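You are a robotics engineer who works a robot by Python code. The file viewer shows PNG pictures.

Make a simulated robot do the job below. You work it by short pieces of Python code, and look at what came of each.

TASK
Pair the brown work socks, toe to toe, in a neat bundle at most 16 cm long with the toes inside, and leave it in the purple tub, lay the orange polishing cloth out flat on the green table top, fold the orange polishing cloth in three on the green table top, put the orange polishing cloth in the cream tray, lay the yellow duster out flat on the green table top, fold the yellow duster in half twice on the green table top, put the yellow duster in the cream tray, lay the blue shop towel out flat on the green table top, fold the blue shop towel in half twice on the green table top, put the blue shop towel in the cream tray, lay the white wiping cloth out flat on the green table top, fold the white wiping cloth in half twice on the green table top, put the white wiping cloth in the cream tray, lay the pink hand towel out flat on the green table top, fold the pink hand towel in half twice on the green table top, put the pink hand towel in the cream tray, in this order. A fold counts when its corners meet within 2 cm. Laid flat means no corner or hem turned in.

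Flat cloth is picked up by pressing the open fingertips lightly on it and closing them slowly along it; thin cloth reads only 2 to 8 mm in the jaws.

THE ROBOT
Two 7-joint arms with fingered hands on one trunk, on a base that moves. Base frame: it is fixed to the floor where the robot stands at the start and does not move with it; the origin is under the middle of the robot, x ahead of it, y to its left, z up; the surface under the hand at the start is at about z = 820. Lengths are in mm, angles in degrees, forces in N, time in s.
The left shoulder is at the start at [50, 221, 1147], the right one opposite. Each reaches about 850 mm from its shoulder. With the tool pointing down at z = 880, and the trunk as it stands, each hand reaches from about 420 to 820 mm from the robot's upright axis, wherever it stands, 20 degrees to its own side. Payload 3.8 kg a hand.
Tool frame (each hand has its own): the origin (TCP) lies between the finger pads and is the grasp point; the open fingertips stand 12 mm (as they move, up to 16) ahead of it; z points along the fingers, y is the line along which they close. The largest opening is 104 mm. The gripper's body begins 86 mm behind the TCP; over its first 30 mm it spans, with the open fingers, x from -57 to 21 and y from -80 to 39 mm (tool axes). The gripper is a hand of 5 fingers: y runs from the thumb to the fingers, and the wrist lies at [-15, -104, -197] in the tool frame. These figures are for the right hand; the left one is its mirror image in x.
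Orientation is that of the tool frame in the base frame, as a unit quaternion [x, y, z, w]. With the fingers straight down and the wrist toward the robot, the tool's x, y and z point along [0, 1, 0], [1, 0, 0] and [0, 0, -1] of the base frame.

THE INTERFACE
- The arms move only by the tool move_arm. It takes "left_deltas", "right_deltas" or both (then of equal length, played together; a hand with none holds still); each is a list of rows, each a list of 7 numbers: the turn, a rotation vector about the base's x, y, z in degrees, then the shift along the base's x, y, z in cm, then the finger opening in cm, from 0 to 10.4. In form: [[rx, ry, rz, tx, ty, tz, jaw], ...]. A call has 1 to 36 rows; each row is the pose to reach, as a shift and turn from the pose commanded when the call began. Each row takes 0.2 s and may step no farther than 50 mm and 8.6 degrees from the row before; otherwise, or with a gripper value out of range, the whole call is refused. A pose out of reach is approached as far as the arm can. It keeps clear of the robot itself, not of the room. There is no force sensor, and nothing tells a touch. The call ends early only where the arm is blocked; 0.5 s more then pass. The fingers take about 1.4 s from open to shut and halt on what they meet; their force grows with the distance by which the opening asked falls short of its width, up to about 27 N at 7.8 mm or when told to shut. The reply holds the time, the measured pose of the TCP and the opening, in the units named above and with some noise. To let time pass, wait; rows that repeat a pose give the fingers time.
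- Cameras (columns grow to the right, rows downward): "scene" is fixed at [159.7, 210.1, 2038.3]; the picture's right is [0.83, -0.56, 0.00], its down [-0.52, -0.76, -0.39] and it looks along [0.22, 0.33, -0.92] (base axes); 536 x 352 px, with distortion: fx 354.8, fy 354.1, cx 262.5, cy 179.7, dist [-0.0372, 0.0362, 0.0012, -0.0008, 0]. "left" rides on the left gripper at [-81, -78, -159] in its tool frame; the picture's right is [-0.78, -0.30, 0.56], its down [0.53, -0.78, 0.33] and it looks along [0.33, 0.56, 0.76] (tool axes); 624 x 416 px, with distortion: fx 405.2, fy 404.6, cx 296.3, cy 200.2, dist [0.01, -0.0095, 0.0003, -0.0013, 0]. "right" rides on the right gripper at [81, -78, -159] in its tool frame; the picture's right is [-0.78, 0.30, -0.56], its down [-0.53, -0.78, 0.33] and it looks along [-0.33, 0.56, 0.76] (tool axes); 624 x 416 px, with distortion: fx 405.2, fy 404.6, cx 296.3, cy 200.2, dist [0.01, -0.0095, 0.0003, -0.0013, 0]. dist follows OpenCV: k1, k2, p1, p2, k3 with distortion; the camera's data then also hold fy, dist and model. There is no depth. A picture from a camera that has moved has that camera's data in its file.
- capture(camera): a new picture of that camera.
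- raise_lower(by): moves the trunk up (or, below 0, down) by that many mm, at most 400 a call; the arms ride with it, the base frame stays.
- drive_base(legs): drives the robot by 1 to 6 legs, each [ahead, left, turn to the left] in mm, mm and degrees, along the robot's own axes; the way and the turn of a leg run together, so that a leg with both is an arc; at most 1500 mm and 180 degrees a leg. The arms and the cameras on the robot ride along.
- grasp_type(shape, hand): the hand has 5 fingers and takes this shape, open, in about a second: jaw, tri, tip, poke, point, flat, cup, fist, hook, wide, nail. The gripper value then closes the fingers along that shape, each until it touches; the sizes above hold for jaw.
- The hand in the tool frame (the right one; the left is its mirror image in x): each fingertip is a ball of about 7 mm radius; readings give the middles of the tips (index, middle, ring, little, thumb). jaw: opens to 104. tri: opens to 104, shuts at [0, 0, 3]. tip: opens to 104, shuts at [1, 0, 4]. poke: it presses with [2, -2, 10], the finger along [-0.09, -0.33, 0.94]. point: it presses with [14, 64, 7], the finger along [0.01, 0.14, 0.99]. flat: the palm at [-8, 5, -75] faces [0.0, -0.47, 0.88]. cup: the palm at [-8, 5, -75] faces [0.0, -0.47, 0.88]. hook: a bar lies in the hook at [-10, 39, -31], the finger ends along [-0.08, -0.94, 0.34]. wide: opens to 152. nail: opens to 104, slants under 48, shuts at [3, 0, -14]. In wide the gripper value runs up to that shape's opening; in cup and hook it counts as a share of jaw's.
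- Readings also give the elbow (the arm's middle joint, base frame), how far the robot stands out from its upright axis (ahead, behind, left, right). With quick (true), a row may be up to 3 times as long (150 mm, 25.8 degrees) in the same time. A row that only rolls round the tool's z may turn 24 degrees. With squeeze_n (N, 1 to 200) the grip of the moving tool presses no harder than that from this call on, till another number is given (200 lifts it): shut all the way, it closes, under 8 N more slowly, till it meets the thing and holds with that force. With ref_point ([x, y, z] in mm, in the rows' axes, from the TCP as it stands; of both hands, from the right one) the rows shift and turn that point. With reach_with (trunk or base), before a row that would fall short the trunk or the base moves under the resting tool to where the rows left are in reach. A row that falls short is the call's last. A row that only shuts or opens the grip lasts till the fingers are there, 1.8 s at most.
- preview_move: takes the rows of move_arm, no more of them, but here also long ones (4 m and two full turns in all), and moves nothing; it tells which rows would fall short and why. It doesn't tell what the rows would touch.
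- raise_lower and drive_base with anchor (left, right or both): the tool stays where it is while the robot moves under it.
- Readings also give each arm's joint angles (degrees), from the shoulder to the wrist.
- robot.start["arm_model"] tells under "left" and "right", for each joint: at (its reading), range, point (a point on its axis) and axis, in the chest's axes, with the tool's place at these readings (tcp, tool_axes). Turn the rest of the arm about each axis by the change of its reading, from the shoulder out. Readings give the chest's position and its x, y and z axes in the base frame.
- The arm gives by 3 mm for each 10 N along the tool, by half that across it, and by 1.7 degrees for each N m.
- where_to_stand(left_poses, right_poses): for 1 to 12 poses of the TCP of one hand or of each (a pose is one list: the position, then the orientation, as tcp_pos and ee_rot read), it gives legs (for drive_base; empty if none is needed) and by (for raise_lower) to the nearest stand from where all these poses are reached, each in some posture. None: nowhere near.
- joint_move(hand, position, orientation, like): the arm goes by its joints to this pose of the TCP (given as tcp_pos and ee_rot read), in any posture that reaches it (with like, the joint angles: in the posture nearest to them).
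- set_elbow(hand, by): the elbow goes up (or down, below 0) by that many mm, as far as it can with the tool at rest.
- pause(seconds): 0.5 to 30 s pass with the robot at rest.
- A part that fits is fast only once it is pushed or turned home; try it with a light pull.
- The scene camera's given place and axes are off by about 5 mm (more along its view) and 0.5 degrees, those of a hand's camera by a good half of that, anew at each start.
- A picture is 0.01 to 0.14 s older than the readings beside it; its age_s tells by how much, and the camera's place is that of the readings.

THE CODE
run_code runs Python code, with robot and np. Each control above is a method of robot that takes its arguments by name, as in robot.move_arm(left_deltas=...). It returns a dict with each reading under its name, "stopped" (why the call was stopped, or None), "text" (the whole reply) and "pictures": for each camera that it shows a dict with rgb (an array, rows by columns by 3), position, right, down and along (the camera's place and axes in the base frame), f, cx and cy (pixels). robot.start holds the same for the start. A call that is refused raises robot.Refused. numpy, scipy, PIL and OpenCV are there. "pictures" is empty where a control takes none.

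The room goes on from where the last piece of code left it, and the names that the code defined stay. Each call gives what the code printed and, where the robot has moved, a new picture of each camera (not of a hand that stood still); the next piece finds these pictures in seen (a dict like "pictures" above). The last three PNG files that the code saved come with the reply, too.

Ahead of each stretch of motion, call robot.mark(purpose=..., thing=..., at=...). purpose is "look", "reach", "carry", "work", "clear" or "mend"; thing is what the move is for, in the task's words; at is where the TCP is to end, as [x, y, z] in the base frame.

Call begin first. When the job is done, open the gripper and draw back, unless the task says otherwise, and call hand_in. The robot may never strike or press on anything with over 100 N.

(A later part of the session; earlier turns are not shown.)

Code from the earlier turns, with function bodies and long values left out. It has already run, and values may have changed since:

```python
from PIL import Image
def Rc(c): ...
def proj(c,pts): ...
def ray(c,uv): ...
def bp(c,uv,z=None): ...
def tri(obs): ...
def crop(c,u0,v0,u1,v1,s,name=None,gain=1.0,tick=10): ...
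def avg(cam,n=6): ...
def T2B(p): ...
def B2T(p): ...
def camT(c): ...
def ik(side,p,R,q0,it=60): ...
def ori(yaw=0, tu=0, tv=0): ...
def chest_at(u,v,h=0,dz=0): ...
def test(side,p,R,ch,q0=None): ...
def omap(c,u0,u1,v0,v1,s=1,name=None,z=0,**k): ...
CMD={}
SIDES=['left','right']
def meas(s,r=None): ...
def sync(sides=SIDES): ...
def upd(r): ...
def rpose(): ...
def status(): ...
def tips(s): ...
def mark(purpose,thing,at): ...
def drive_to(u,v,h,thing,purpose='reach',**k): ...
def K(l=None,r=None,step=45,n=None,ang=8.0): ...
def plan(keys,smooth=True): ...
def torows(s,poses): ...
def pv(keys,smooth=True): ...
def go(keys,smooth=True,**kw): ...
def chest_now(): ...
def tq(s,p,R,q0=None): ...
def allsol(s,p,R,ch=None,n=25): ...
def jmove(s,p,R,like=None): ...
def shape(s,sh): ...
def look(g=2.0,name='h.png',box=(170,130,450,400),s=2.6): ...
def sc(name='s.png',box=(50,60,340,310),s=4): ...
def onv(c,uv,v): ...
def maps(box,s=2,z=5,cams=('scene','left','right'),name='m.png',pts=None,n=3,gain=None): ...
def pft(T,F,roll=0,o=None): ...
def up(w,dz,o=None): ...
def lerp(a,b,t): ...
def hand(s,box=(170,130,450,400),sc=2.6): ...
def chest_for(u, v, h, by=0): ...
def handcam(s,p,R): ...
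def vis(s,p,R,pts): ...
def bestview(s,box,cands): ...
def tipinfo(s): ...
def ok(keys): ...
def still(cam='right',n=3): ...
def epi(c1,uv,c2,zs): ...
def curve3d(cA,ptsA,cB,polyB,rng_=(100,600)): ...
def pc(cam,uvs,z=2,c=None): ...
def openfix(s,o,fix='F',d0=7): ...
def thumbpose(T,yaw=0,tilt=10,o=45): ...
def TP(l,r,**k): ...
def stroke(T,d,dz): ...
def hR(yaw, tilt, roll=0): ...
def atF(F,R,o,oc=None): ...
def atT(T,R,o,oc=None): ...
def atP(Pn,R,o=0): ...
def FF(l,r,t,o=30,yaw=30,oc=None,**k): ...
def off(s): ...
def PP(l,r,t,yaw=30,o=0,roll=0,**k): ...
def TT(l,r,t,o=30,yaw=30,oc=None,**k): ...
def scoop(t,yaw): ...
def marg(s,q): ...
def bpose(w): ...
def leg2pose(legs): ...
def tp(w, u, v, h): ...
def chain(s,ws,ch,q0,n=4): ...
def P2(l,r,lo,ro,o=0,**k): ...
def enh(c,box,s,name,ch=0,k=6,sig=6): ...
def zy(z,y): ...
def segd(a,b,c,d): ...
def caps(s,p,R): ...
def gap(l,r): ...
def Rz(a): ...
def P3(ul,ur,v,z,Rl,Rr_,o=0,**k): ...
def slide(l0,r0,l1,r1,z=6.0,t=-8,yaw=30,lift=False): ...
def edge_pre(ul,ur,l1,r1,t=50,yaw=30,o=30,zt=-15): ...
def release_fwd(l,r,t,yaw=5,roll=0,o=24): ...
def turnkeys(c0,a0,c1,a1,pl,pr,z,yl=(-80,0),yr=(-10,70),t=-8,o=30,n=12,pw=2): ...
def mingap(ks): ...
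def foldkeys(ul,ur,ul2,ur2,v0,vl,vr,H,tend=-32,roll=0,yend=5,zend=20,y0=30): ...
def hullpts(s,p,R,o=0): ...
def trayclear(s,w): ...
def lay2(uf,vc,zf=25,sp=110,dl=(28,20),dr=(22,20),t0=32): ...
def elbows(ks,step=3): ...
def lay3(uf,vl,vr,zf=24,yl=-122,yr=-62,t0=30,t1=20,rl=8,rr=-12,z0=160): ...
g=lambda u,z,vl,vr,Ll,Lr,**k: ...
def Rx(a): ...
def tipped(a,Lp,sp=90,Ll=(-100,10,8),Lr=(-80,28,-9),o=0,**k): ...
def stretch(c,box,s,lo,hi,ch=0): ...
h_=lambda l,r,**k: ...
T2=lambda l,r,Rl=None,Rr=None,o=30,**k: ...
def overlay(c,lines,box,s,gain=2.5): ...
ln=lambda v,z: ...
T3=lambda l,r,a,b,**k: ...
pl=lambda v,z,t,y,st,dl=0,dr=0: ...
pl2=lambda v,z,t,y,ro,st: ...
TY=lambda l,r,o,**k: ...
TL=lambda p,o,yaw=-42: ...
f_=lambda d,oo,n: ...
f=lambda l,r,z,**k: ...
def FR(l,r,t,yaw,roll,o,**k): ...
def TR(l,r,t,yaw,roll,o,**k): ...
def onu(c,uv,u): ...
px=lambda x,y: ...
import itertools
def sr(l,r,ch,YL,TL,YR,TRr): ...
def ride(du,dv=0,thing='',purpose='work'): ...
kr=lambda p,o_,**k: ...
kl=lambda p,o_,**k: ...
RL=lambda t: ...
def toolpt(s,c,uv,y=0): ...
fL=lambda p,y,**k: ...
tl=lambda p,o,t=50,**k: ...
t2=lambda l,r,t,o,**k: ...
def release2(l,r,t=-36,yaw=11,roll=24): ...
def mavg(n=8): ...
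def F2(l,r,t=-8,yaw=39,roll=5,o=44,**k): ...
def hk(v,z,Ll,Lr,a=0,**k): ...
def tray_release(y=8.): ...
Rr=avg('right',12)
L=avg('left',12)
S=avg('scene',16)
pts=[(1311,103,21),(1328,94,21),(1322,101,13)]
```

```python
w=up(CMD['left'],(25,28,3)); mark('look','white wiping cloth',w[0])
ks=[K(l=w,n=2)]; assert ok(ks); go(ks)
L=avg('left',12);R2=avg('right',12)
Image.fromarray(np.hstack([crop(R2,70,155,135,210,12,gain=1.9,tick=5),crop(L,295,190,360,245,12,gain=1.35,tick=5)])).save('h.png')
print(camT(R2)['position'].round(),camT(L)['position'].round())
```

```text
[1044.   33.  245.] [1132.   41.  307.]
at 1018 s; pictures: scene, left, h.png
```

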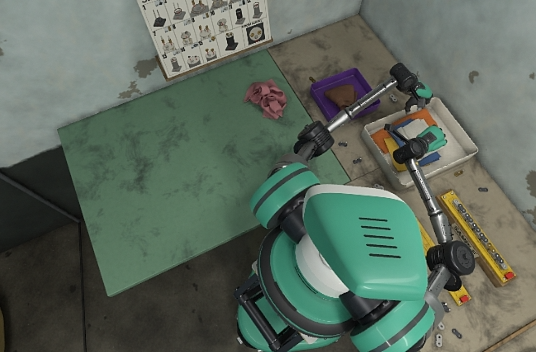

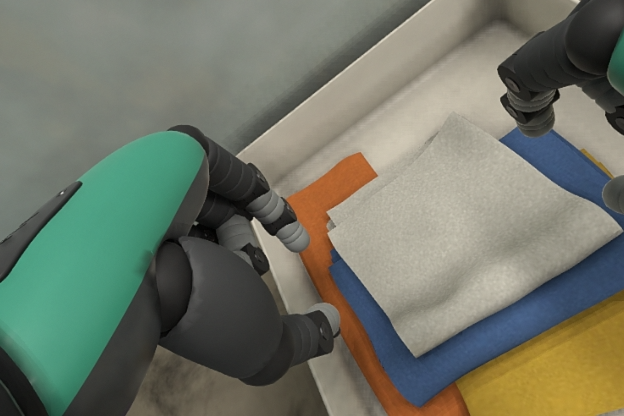

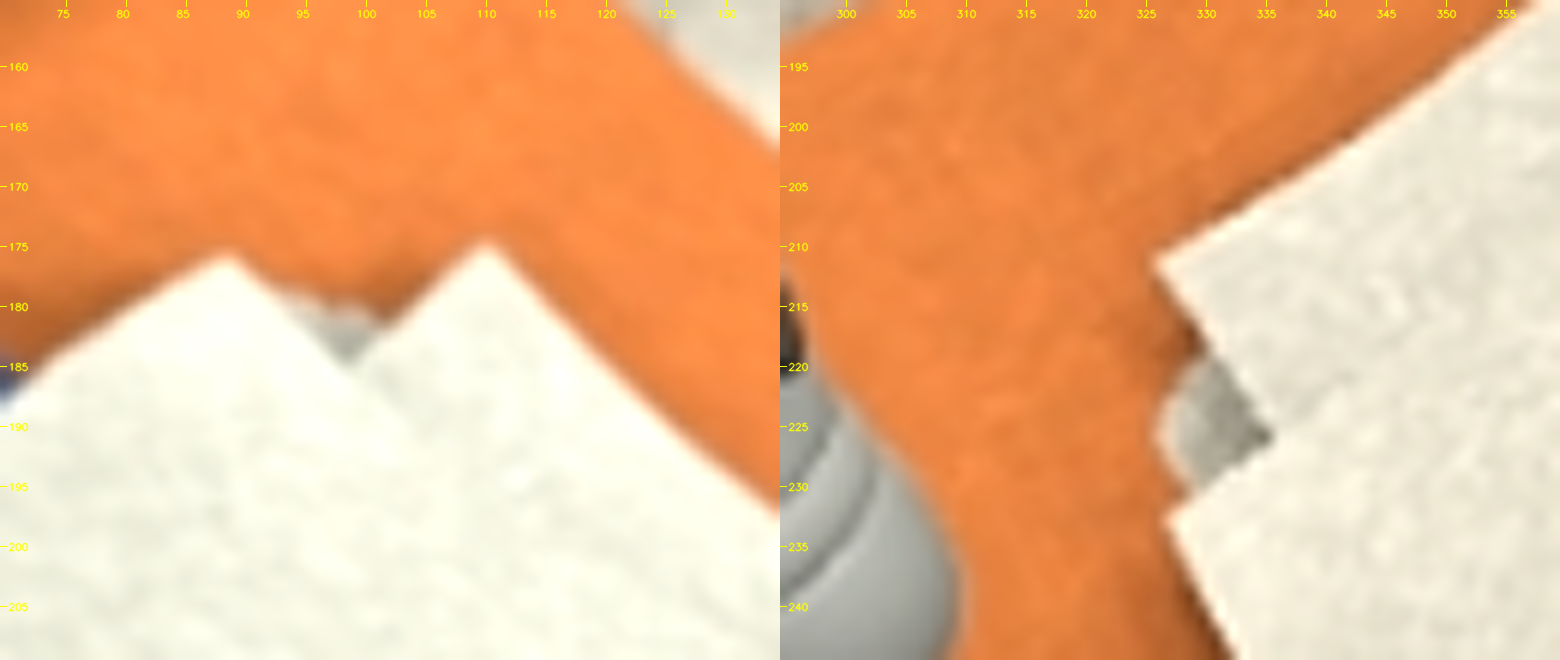

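```python
Lt,Rt_=camT(L),camT(R2); Pc={}
for n,a,b in [('c4',(326.2,232.5),(88.5,175.2)),('c3',(325.2,211.3),(110,174)),('c2',(325.8,225),(94.5,178.5)),('c1',(328.5,220),(99.5,180)),('orange',(360.5,152),(177,203.5))]:
    p,e=tri([(Lt,[a]),(Rt_,[b])]); Pc[n]=p; print(n,p.round(1),e)
for a,b in itertools.combinations(['c1','c2','c3','c4'],2): print(a,b,np.linalg.norm(Pc[a]-Pc[b]).round(1))
for z_ in (18,22): print(pc('left',[(326.2,232.5),(325.2,211.3)],z_,L).tolist())
```

```text
c4 [1300.5   99.7   30.5] [0.4, 0.4]
c3 [1318.7   91.5   28.7] [0.4, 0.4]
c2 [1312.2   98.2   21.5] [0.0, 0.0]
c1 [1314.8   94.6   21. ] [0.5, 0.5]
orange [1352.4   37.9   19.2] [0.2, 0.2]
c1 c2 4.5
c1 c3 9.2
c1 c4 17.9
c2 c3 11.8
c2 c4 14.8
c3 c4 20.1
[[1308.2, 101.9], [1326.0, 93.1]]
[[1305.8, 101.1], [1323.3, 92.3]]
at 1018 s; pictures: none, as the robot has not moved
```

```python
Rw=hR(-105,20,2); e_=np.array([2,1.5,-2.2])
tw=lambda p,**k:K(l=atT(np.array(p)-e_,Rw,30),**k)
mark('mend','white wiping cloth',(1312,82,36))
ks=[tw((1280,88,70),step=30),tw((1287,87,40),step=15),tw((1287,87,28),step=4),tw((1287,87,28),n=1),tw((1294.5,83.5,28),n=3),tw((1294.5,83.5,28),n=1)]
o=plan(ks); print(min(trayclear('left',w[:2]) for w in o['left']),min(gap(w,CMD['right'])[0] for w in o['left']),elbows(ks)); assert ok(ks)
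go(ks); tipinfo('left')
R2=avg('right',8);L=avg('left',4)
Image.fromarray(np.hstack([crop(R2,50,145,150,225,8,gain=1.9,tick=5),crop(L,260,240,380,350,640/110,gain=1.5,tick=10)[:640]])).save('h.png')
```

```text
(18, 9) (23, 'cam', 'palm') {'left': [209, 189, 188, 187, 192, 195]}
left open 31.1 err [ 1.9 -0.2 -1.9] tool [[-0.2, 22.2, 3.2], [-0.3, -21.3, 2.4]] F,T [[1334.5, 70.8, 43.1], [1294.8, 81.5, 29.0]]
at 1022 s; pictures: scene, left, h.png
```

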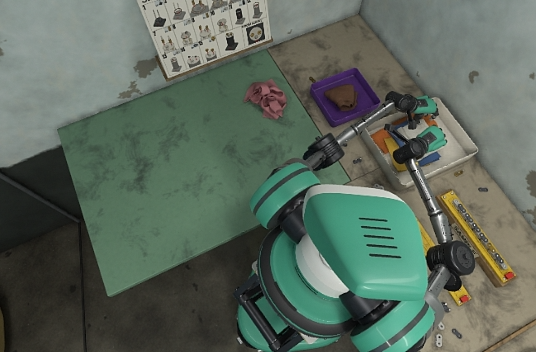

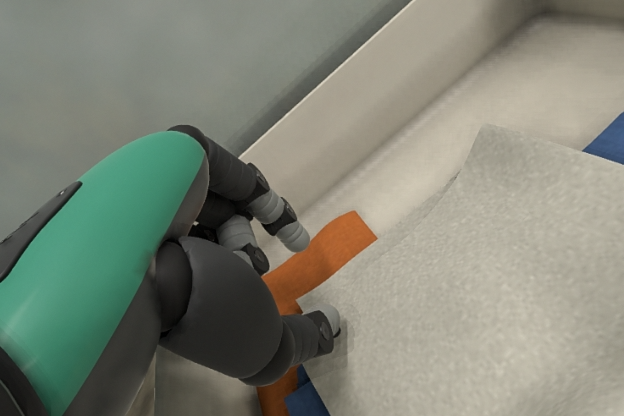

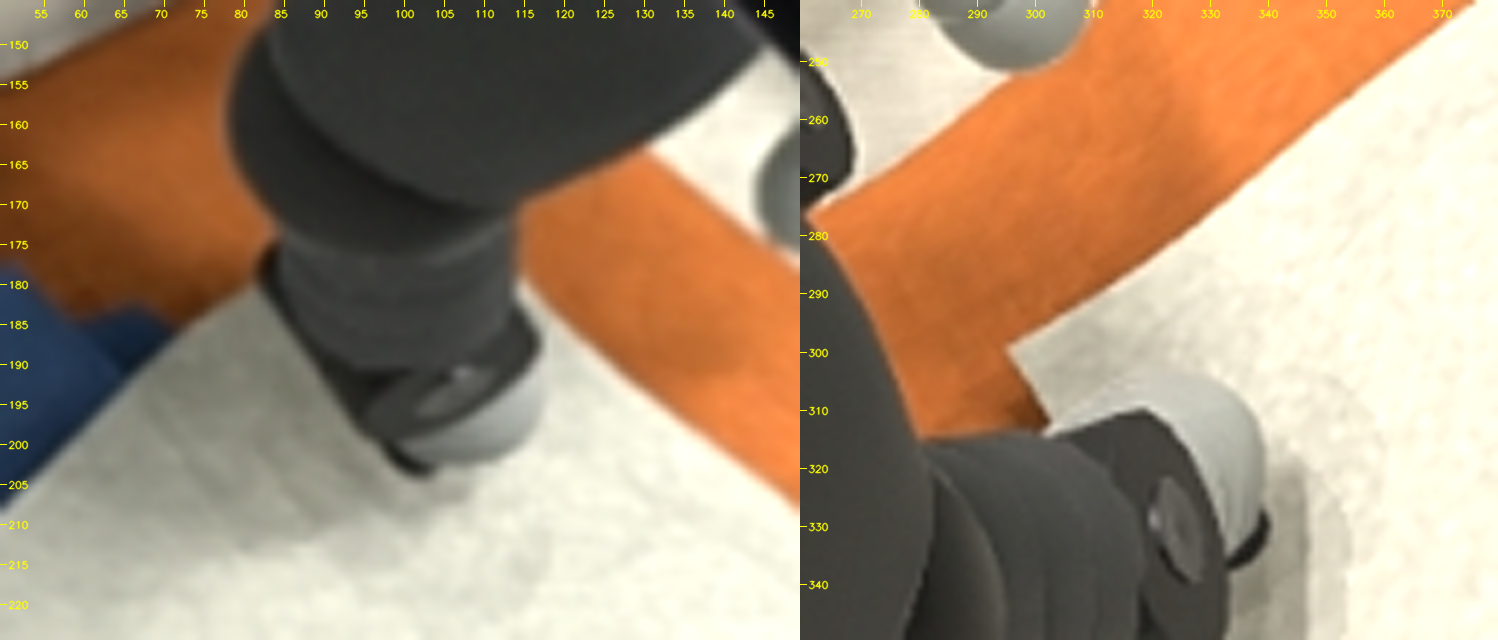

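```python
R0_=R2
ks=[tw((1286,87,30),n=1),tw((1286,87,24),n=2),tw((1286,87,24),n=1),tw((1293.5,83.5,24),n=3),tw((1293.5,83.5,24),n=1)]
go(ks); tipinfo('left')
R2=avg('right',8);L=avg('left',4)
Image.fromarray(np.hstack([crop(R0_,0,140,260,330,3.2,gain=1.9,tick=10),crop(R2,0,140,260,330,3.2,gain=1.9,tick=10)])).save('h.png')
d=np.stack([R0_['rgb'][...,1],R2['rgb'][...,1],R2['rgb'][...,1]],-1); crop(dict(rgb=d),0,140,260,400,3.6,'a.png',gain=2,tick=20);
```

```text
left open 31.1 err [ 0.3 -0.8 -1.2] tool [[-0.2, 22.2, 3.2], [-0.3, -21.3, 2.4]] F,T [[1332.0, 70.2, 39.8], [1292.2, 80.8, 25.7]]
at 1023 s; pictures: scene, left, h.png, a.png
```

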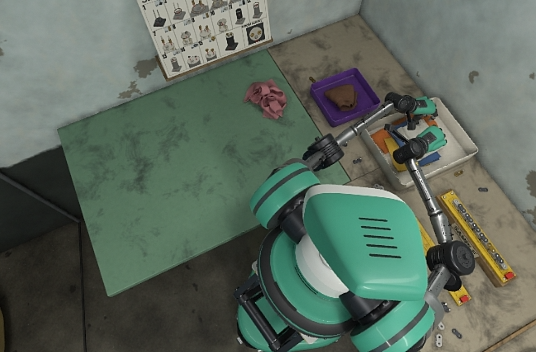

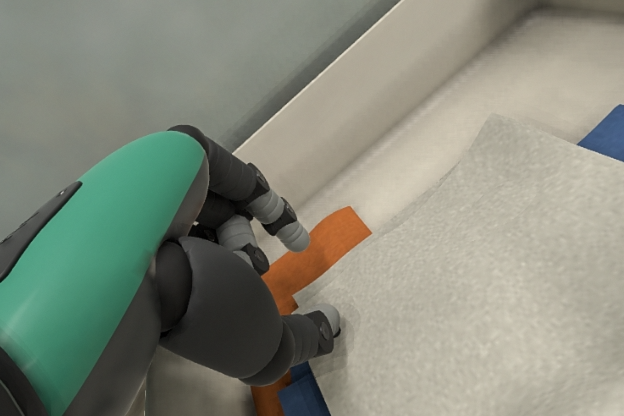

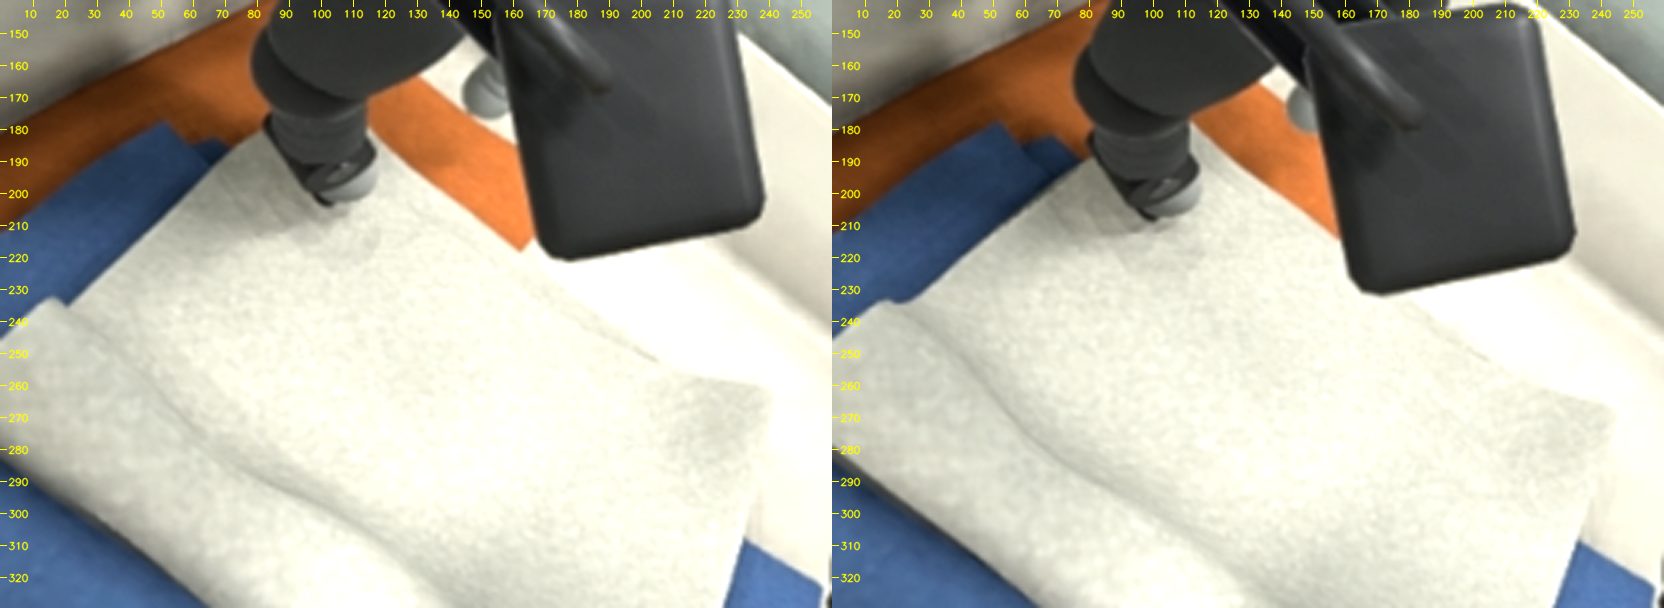

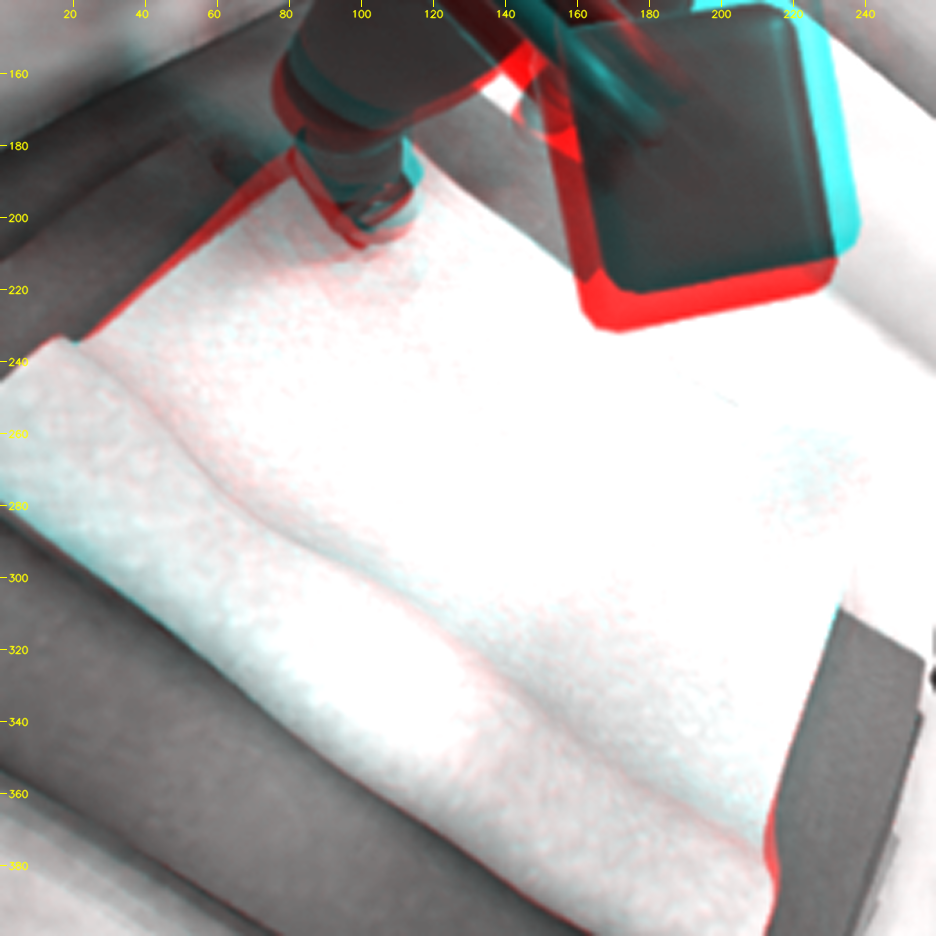

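```python
mark('clear','white wiping cloth',(1220,98,150))
ks=[tw((1292,84,45),n=2),K(l=(w0:=atT((1200,100,143),hR(-98,3,5),30)),step=35)]
assert ok(ks); go(ks)
L=avg('left',10);R2=avg('right',10)
Image.fromarray(np.hstack([crop(R2,70,155,135,210,12,gain=1.9,tick=5),crop(L,295,195,360,250,12,gain=1.35,tick=5)])).save('h.png')
cs=maps((1130,1400,-110,150),s=2.2,z=18,gain={'scene':1.1,'left':1.3,'right':1.7})
```

```text
at 1026 s; pictures: scene, left, h.png, m.png
```

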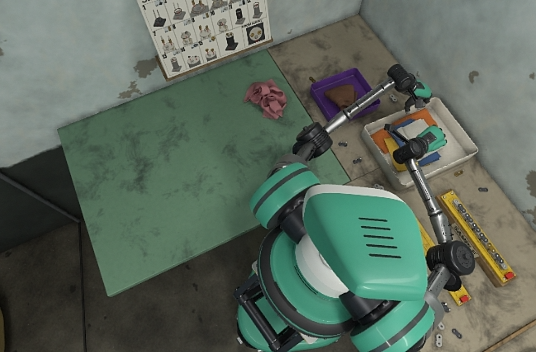

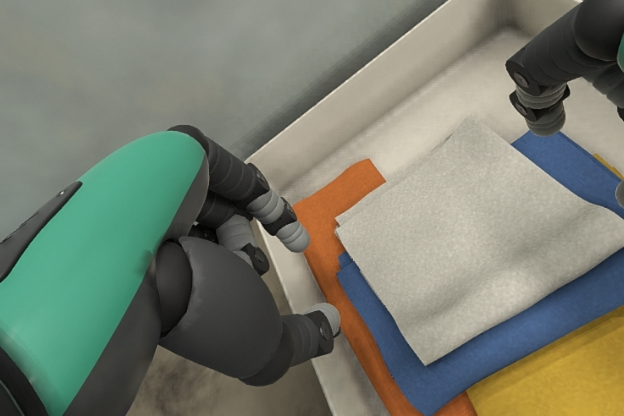

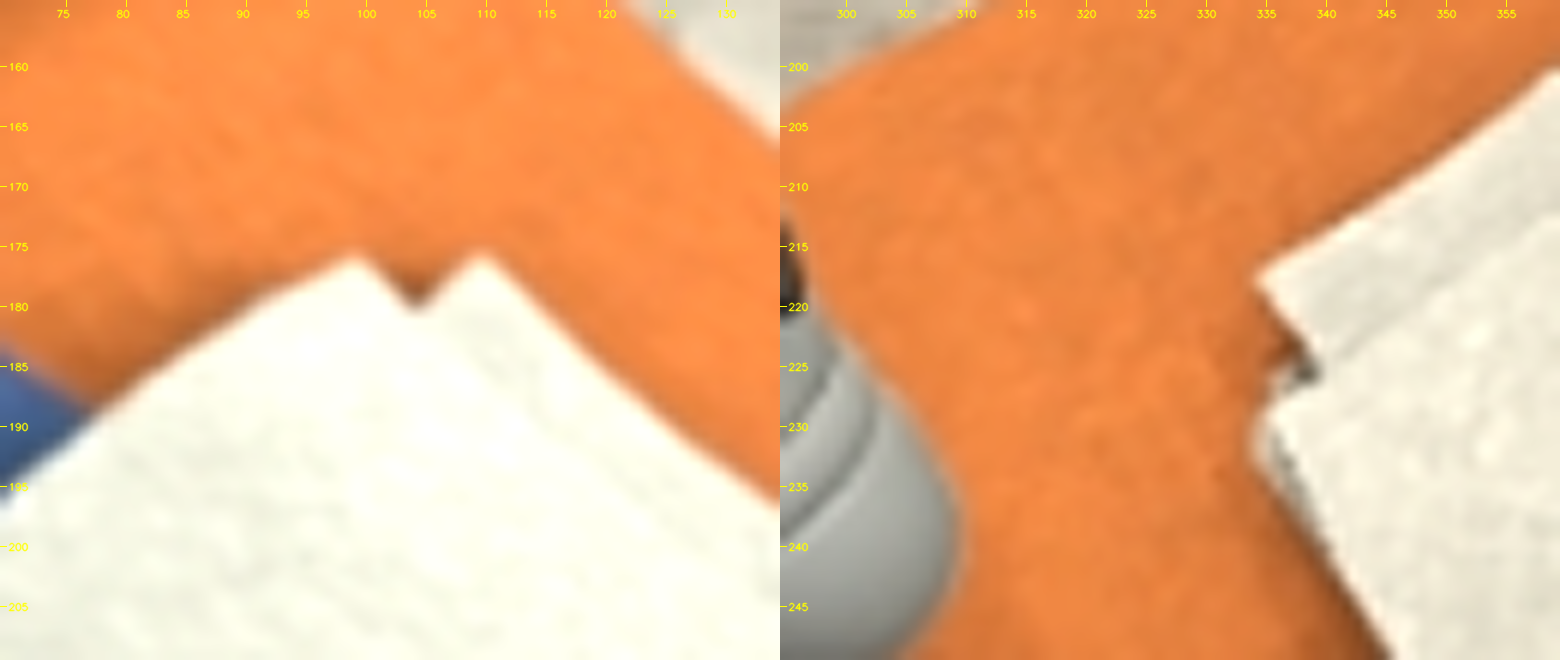

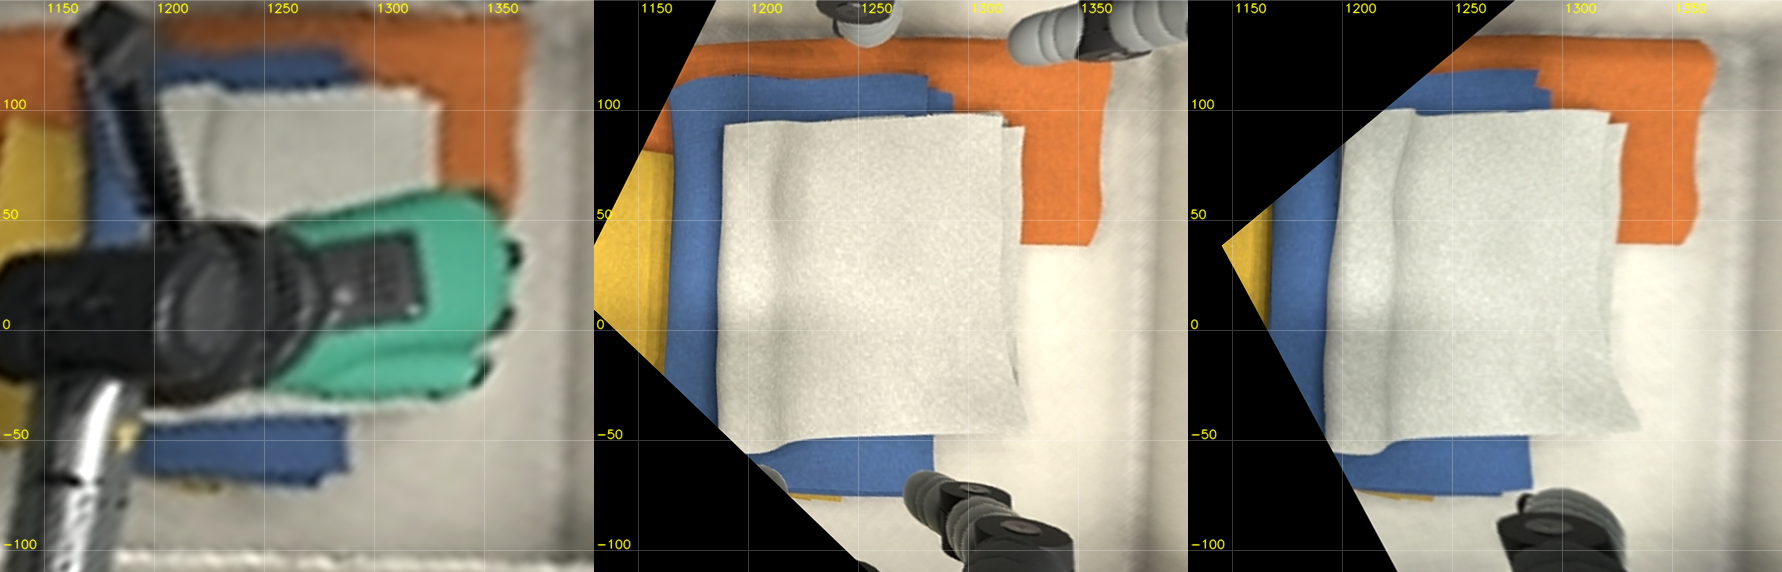

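```python
L=avg('left',14);R2=avg('right',14)
Image.fromarray(np.hstack([crop(R2,30,160,95,215,12,gain=3.2,tick=5),crop(L,320,235,385,290,12,gain=2.4,tick=5)])).save('h.png')
print(camT(R2)['position'].round(),camT(L)['position'].round())
```

```text
[1044.   33.  245.] [1128.   43.  305.]
at 1026 s; pictures: h.png
```

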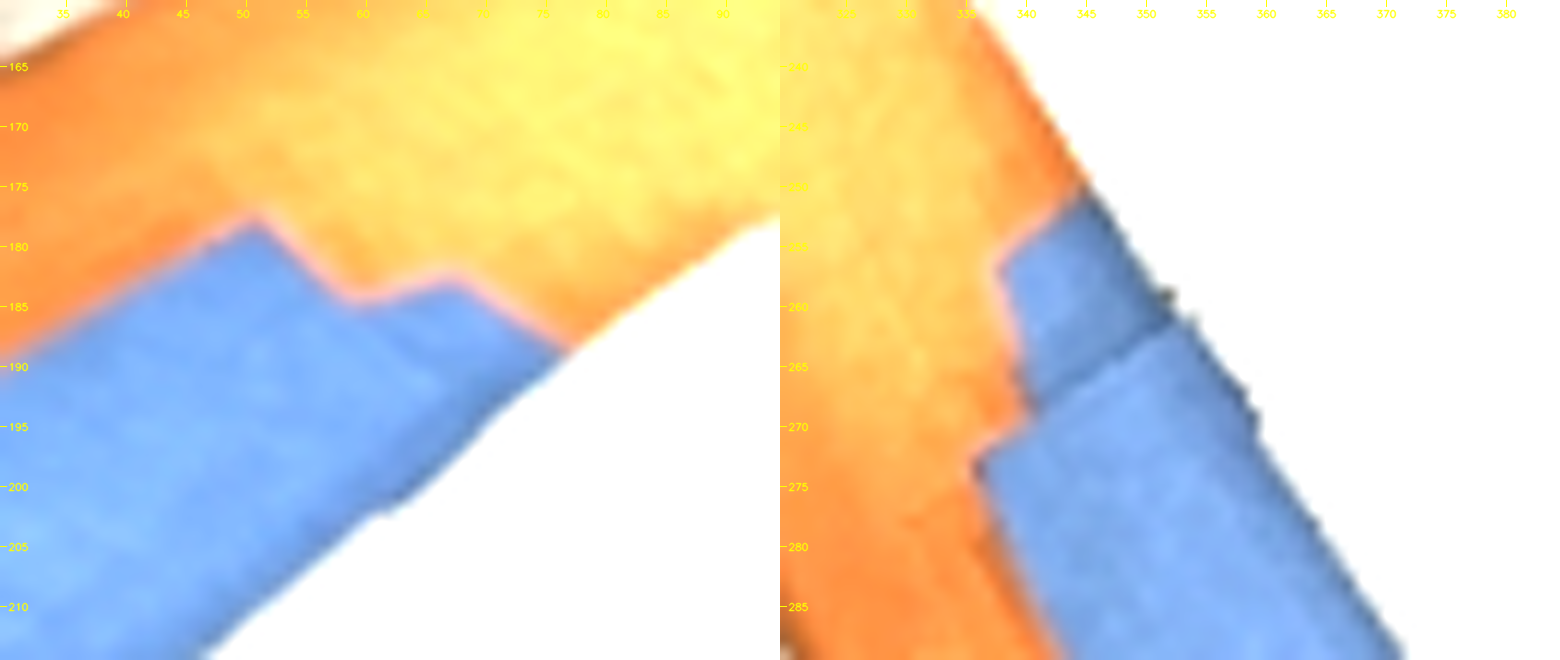

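```python
Lt,Rt_=camT(L),camT(R2); Pc={}
for n,a,b in [('top',(335,272.7),(51,177.3)),('low',(337.3,256.3),(67.3,182.3)),('orange',(369,158.5),(177,203.5)),('w4',(334.5,229),(99.3,175.3)),('w3',(333.8,217.5),(109.7,175))]:
    p,e=tri([(Lt,[a]),(Rt_,[b])]); Pc[n]=p; print(n,p.round(1),e)
print(np.linalg.norm(Pc['top']-Pc['low']),np.linalg.norm((Pc['top']-Pc['low'])[:2]),np.linalg.norm(Pc['w3']-Pc['w4']))
S=avg('scene',16)
Image.fromarray(omap(S,690,930,340,600,4.5,z=10,gain=1.5)).save('w.png')
```

```text
top [1274.6  112.7   31.8] [0.5, 0.5]
low [1290.8  107.    21.7] [0.6, 0.6]
orange [1354.    38.1   17.8] [0.1, 0.1]
w4 [1308.3   95.5   29.7] [0.3, 0.3]
w3 [1320.1   91.7   26.4] [0.4, 0.4]
19.867772089608454 17.152938555195593 12.78017045696847
at 1026 s; pictures: w.png
```

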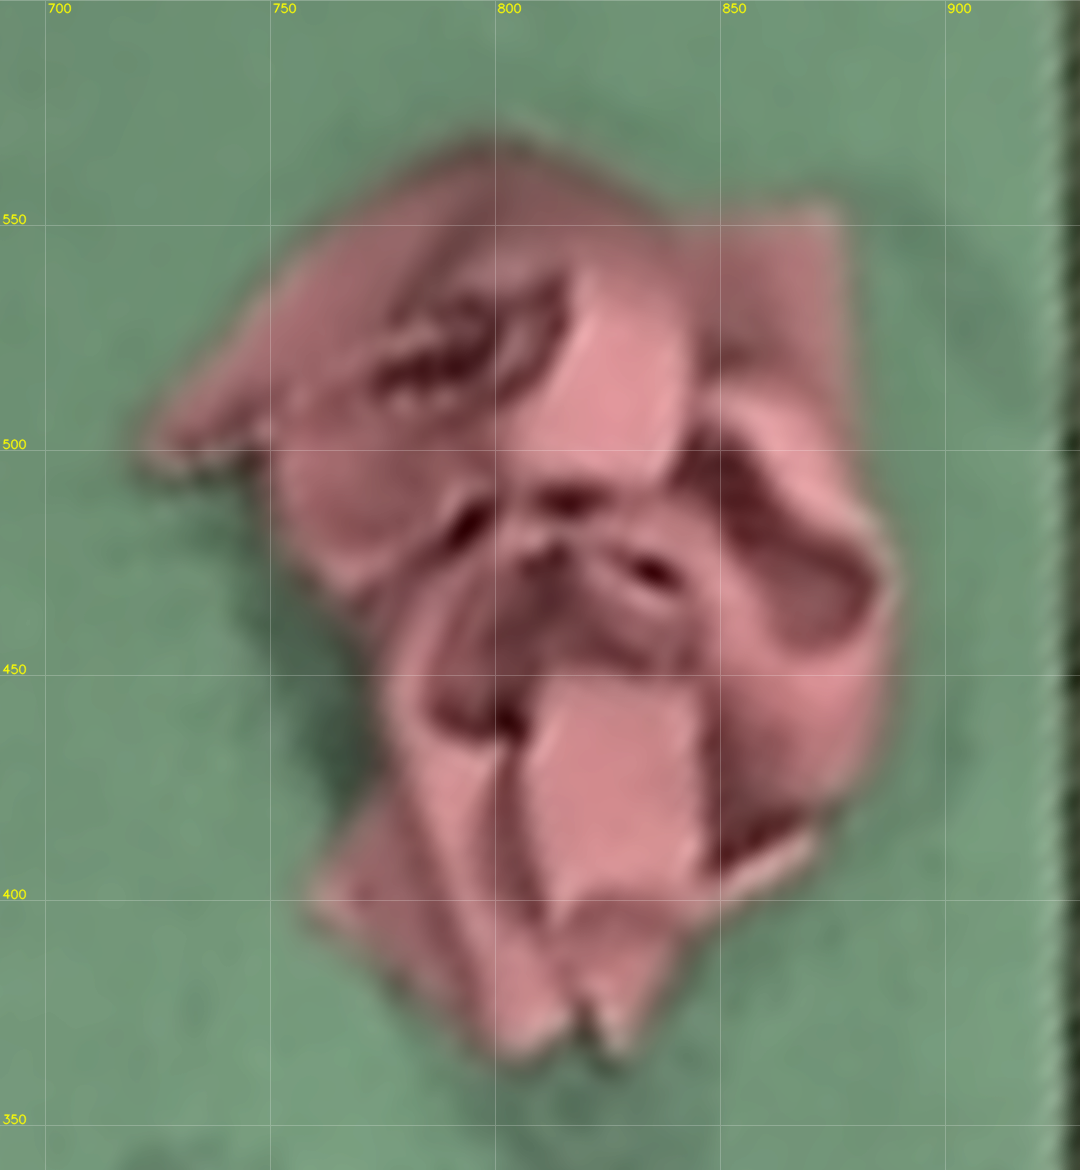

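```python
rw=atP((1150,-130,150),hR(-78,25,-5),30)
for y,t,r in [(-105,20,-6),(-105,20,-12),(-112,20,-8),(-118,20,-4),(-112,20,-14)]:
    w=atT((1264,107,23),hR(y,t,r),30); print(y,t,r,tq('left',*w[:2])[1:],tq('left',*w[:2])[0][3],trayclear('left',w[:2]),gap(w,rw)[0],gap(w,CMD['right'])[0])
print(tq('right',*rw[:2]),trayclear('right',rw[:2]))
```

```text
-105 20 -6 (np.float64(0.0), np.float64(0.0), array([795., 111., 153.])) 62.0 (4, 9) (127, 'cam', 'thumb') (30, 'cam', 'thumb')
-105 20 -12 (np.float64(0.0), np.float64(0.0), array([789., 112., 148.])) 66.0 (10, 9) (110, 'cam', 'thumb') (17, 'cam', 'thumb')
-112 20 -8 (np.float64(0.0), np.float64(0.0), array([798., 112., 157.])) 59.0 (10, 9) (140, 'cam', 'thumb') (44, 'cam', 'thumb')
-118 20 -4 (np.float64(0.0), np.float64(0.0), array([814., 107., 173.])) 50.0 (9, 9) (166, 'cam', 'thumb') (67, 'cam', 'thumb')
-112 20 -14 (np.float64(0.0), np.float64(0.0), array([789., 114., 150.])) 64.0 (15, 9) (124, 'cam', 'thumb') (33, 'cam', 'thumb')
(array([ 71.,  26., -71., 111.,  12., -82.,  74.]), np.float64(0.0), np.float64(0.0), array([ 947., -518.,  215.])) (72, 3)
at 1026 s; pictures: none, as the robot has not moved
```

```python
Rw=hR(-112,20,-13); e_=np.array([1.2,0,-1.7])
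mark('mend','blue shop towel',(1287,100,31))
ks=[tw((1255,106,70),step=28),tw((1261,108,36),step=14),tw((1261,108,22),step=4.5),tw((1261,108,22),n=1),tw((1269,106.5,22),n=3),tw((1269,106.5,22),n=1),tw((1268,106,45),n=2),K(l=w0,step=35)]
o=plan(ks); print(min(trayclear('left',w[:2]) for w in o['left']),min(gap(w,CMD['right'])[0] for w in o['left'])); assert ok(ks)
go(ks)
L=avg('left',10);R2=avg('right',10)
Image.fromarray(np.hstack([crop(R2,40,155,120,215,10,gain=2.4,tick=5),crop(L,315,210,375,290,7.5,gain=1.7,tick=5)])).save('h.png')
```

```text
(14, 9) (20, 'cam', 'palm')
at 1031 s; pictures: scene, h.png
```

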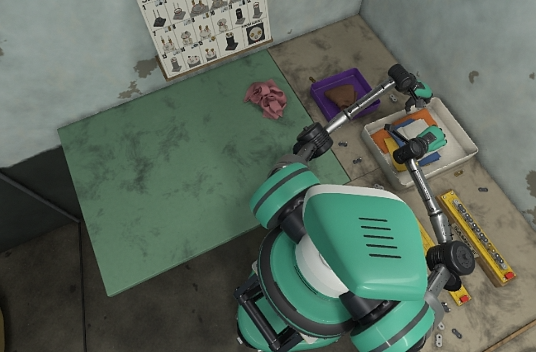

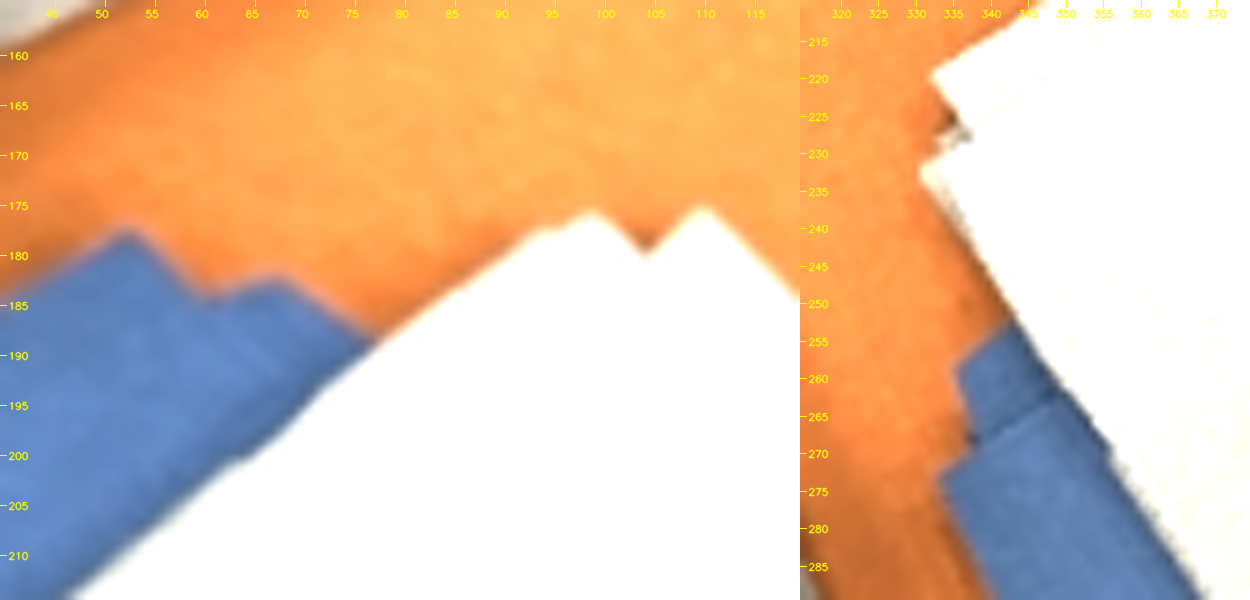

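```python
R0_=R2
ks=[tw((1255,106,70),step=30),tw((1260,108,34),step=15),tw((1260,108,19.5),step=5),tw((1260,108,19.5),n=1),tw((1268,106.5,19.5),n=3),tw((1268,106.5,19.5),n=1)]
assert ok(ks); go(ks); tipinfo('left')
R2=avg('right',8);L=avg('left',6)
Image.fromarray(np.hstack([crop(R2,0,140,130,250,6,gain=2.6,tick=10),crop(L,250,240,360,350,6,gain=2,tick=10)])).save('h.png')
print(pc('left',[(300,300)],15,L))
```

```text
left open 29.4 err [ 0.   0.2 -0.8] tool [[-0.2, 22.2, 3.2], [-0.5, -22.9, 3.5]] F,T [[1305.4, 91.0, 35.3], [1266.2, 106.6, 19.4]]
[[1296.9  116.4]]
at 1034 s; pictures: scene, left, h.png
```

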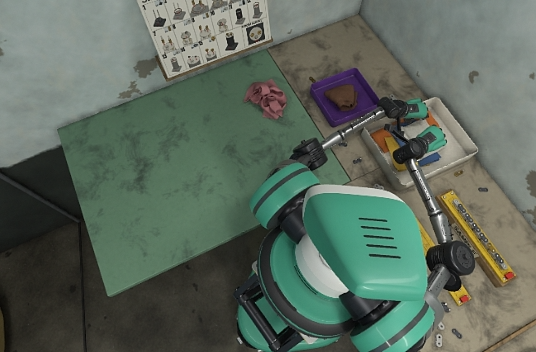

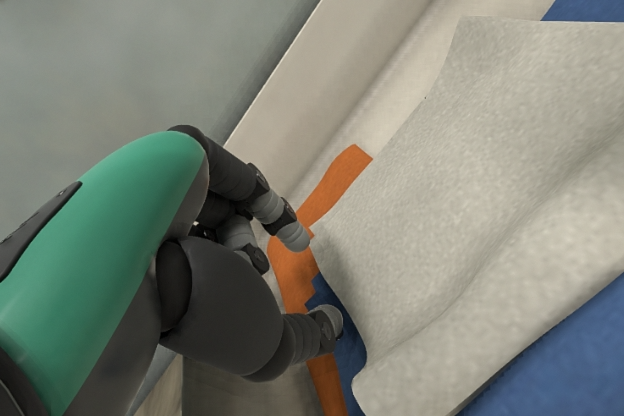

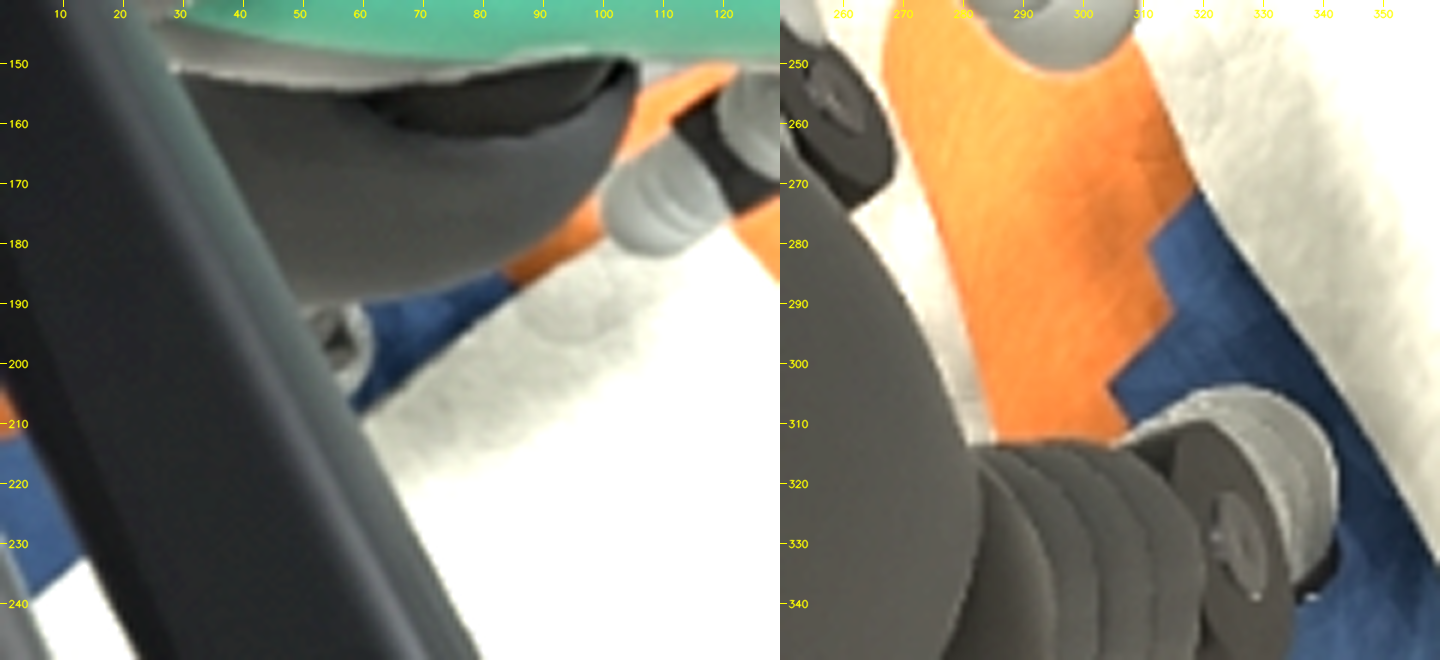

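```python
print(pc('left',[(304,304)],19,L),pc('left',[(310.5,280)],13,L))
mark('clear','blue shop towel',w0[0])
ks=[tw((1267,106,45),n=2),K(l=w0,step=35)]; go(ks)
L=avg('left',10);R2=avg('right',10)
Image.fromarray(np.hstack([crop(R2,45,155,125,215,10,gain=2.2,tick=5),crop(L,312,200,372,280,7.5,gain=1.5,tick=5)])).save('h.png')
cs=maps((1090,1400,-110,150),s=2,z=16,gain={'scene':1.1,'left':1.3,'right':1.7})
```

```text
[[1286.4  112.5]] [[1303.2  106.4]]
at 1037 s; pictures: scene, left, h.png, m.png
```

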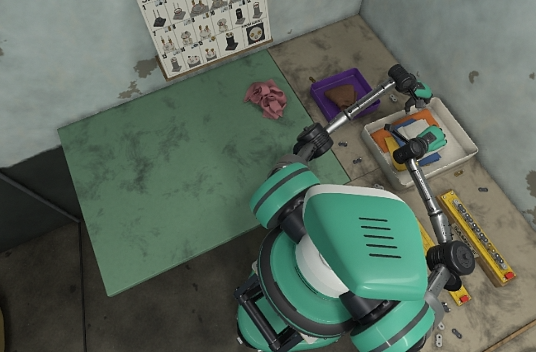

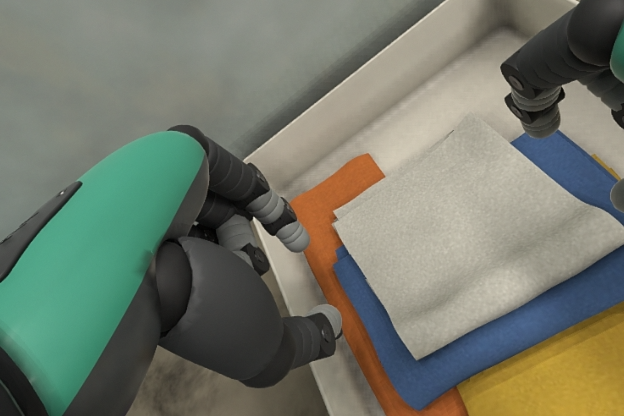

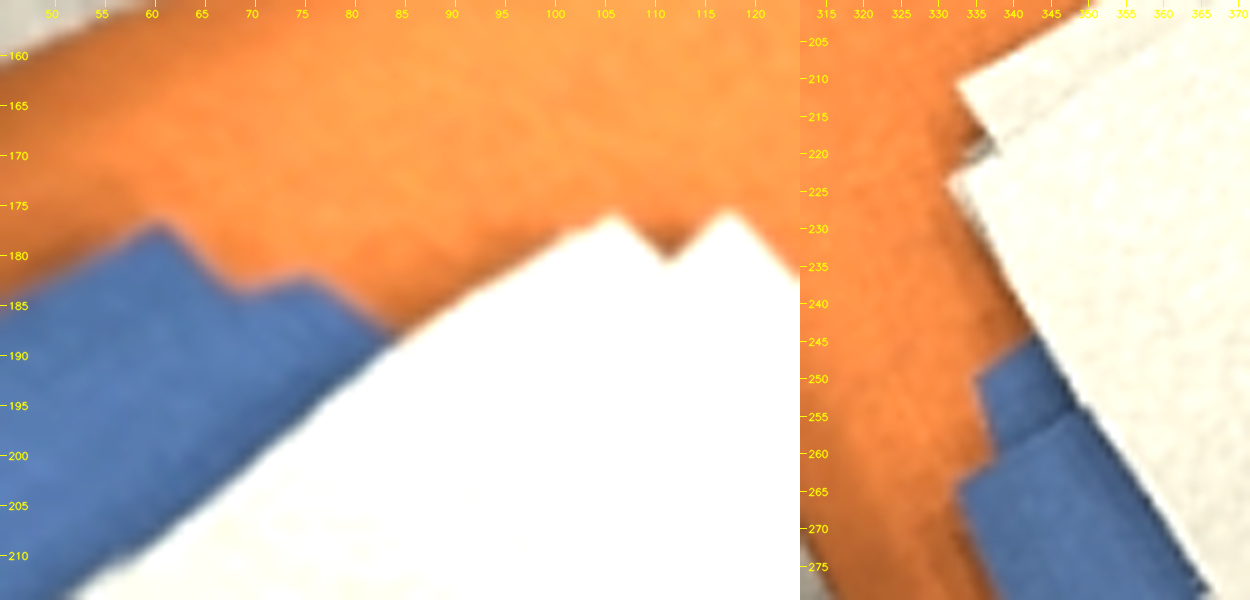

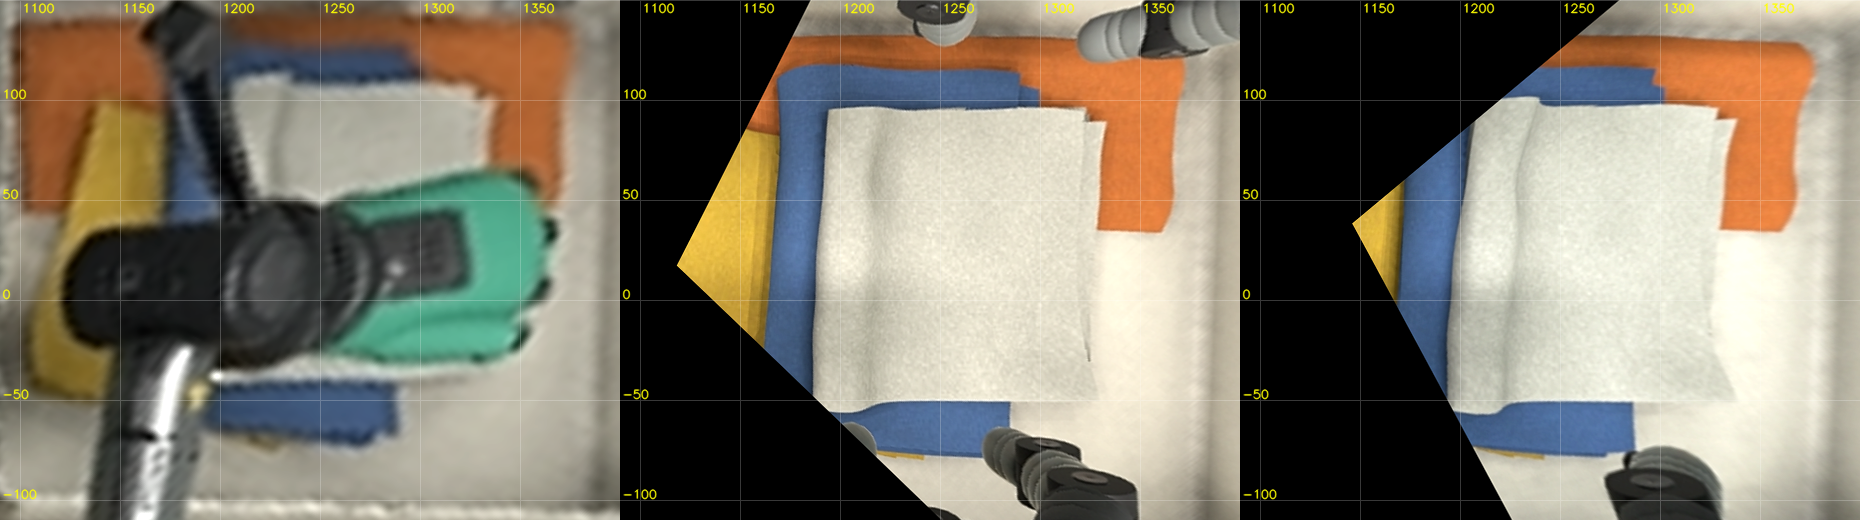

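```python
drive_to(570,-265,-30,'pink hand towel','reach')
status()
L=avg('left',6);Rr=avg('right',6)
Image.fromarray(np.hstack([crop(L,0,0,624,416,1.35,gain=1.9,tick=40),crop(Rr,0,0,624,416,1.35,gain=2.4,tick=40)])).save('h.png')
```

```text
t 1039.1 robot uvh [ 571.1 -264.3  -30. ] chest [ 574. -255.  333.] pitch 8.0 out [728.0, 370.0, 398.0, 341.0]
left [711.3 442.  145.7] err [0. 0. 0.] 0.0 open 32.6 tip q [ 63.  24. -18.  71.  43. -80.  -6.] elb [428. 147. 192.]
right [786.1 340.7 137.7] err [0. 0. 0.] 0.0 open 31.0 tip q [ 78.   1. -76.  78.   5. -80.  76.] elb [907. -80. 232.]
at 1039 s; pictures: scene, right, left, h.png
```

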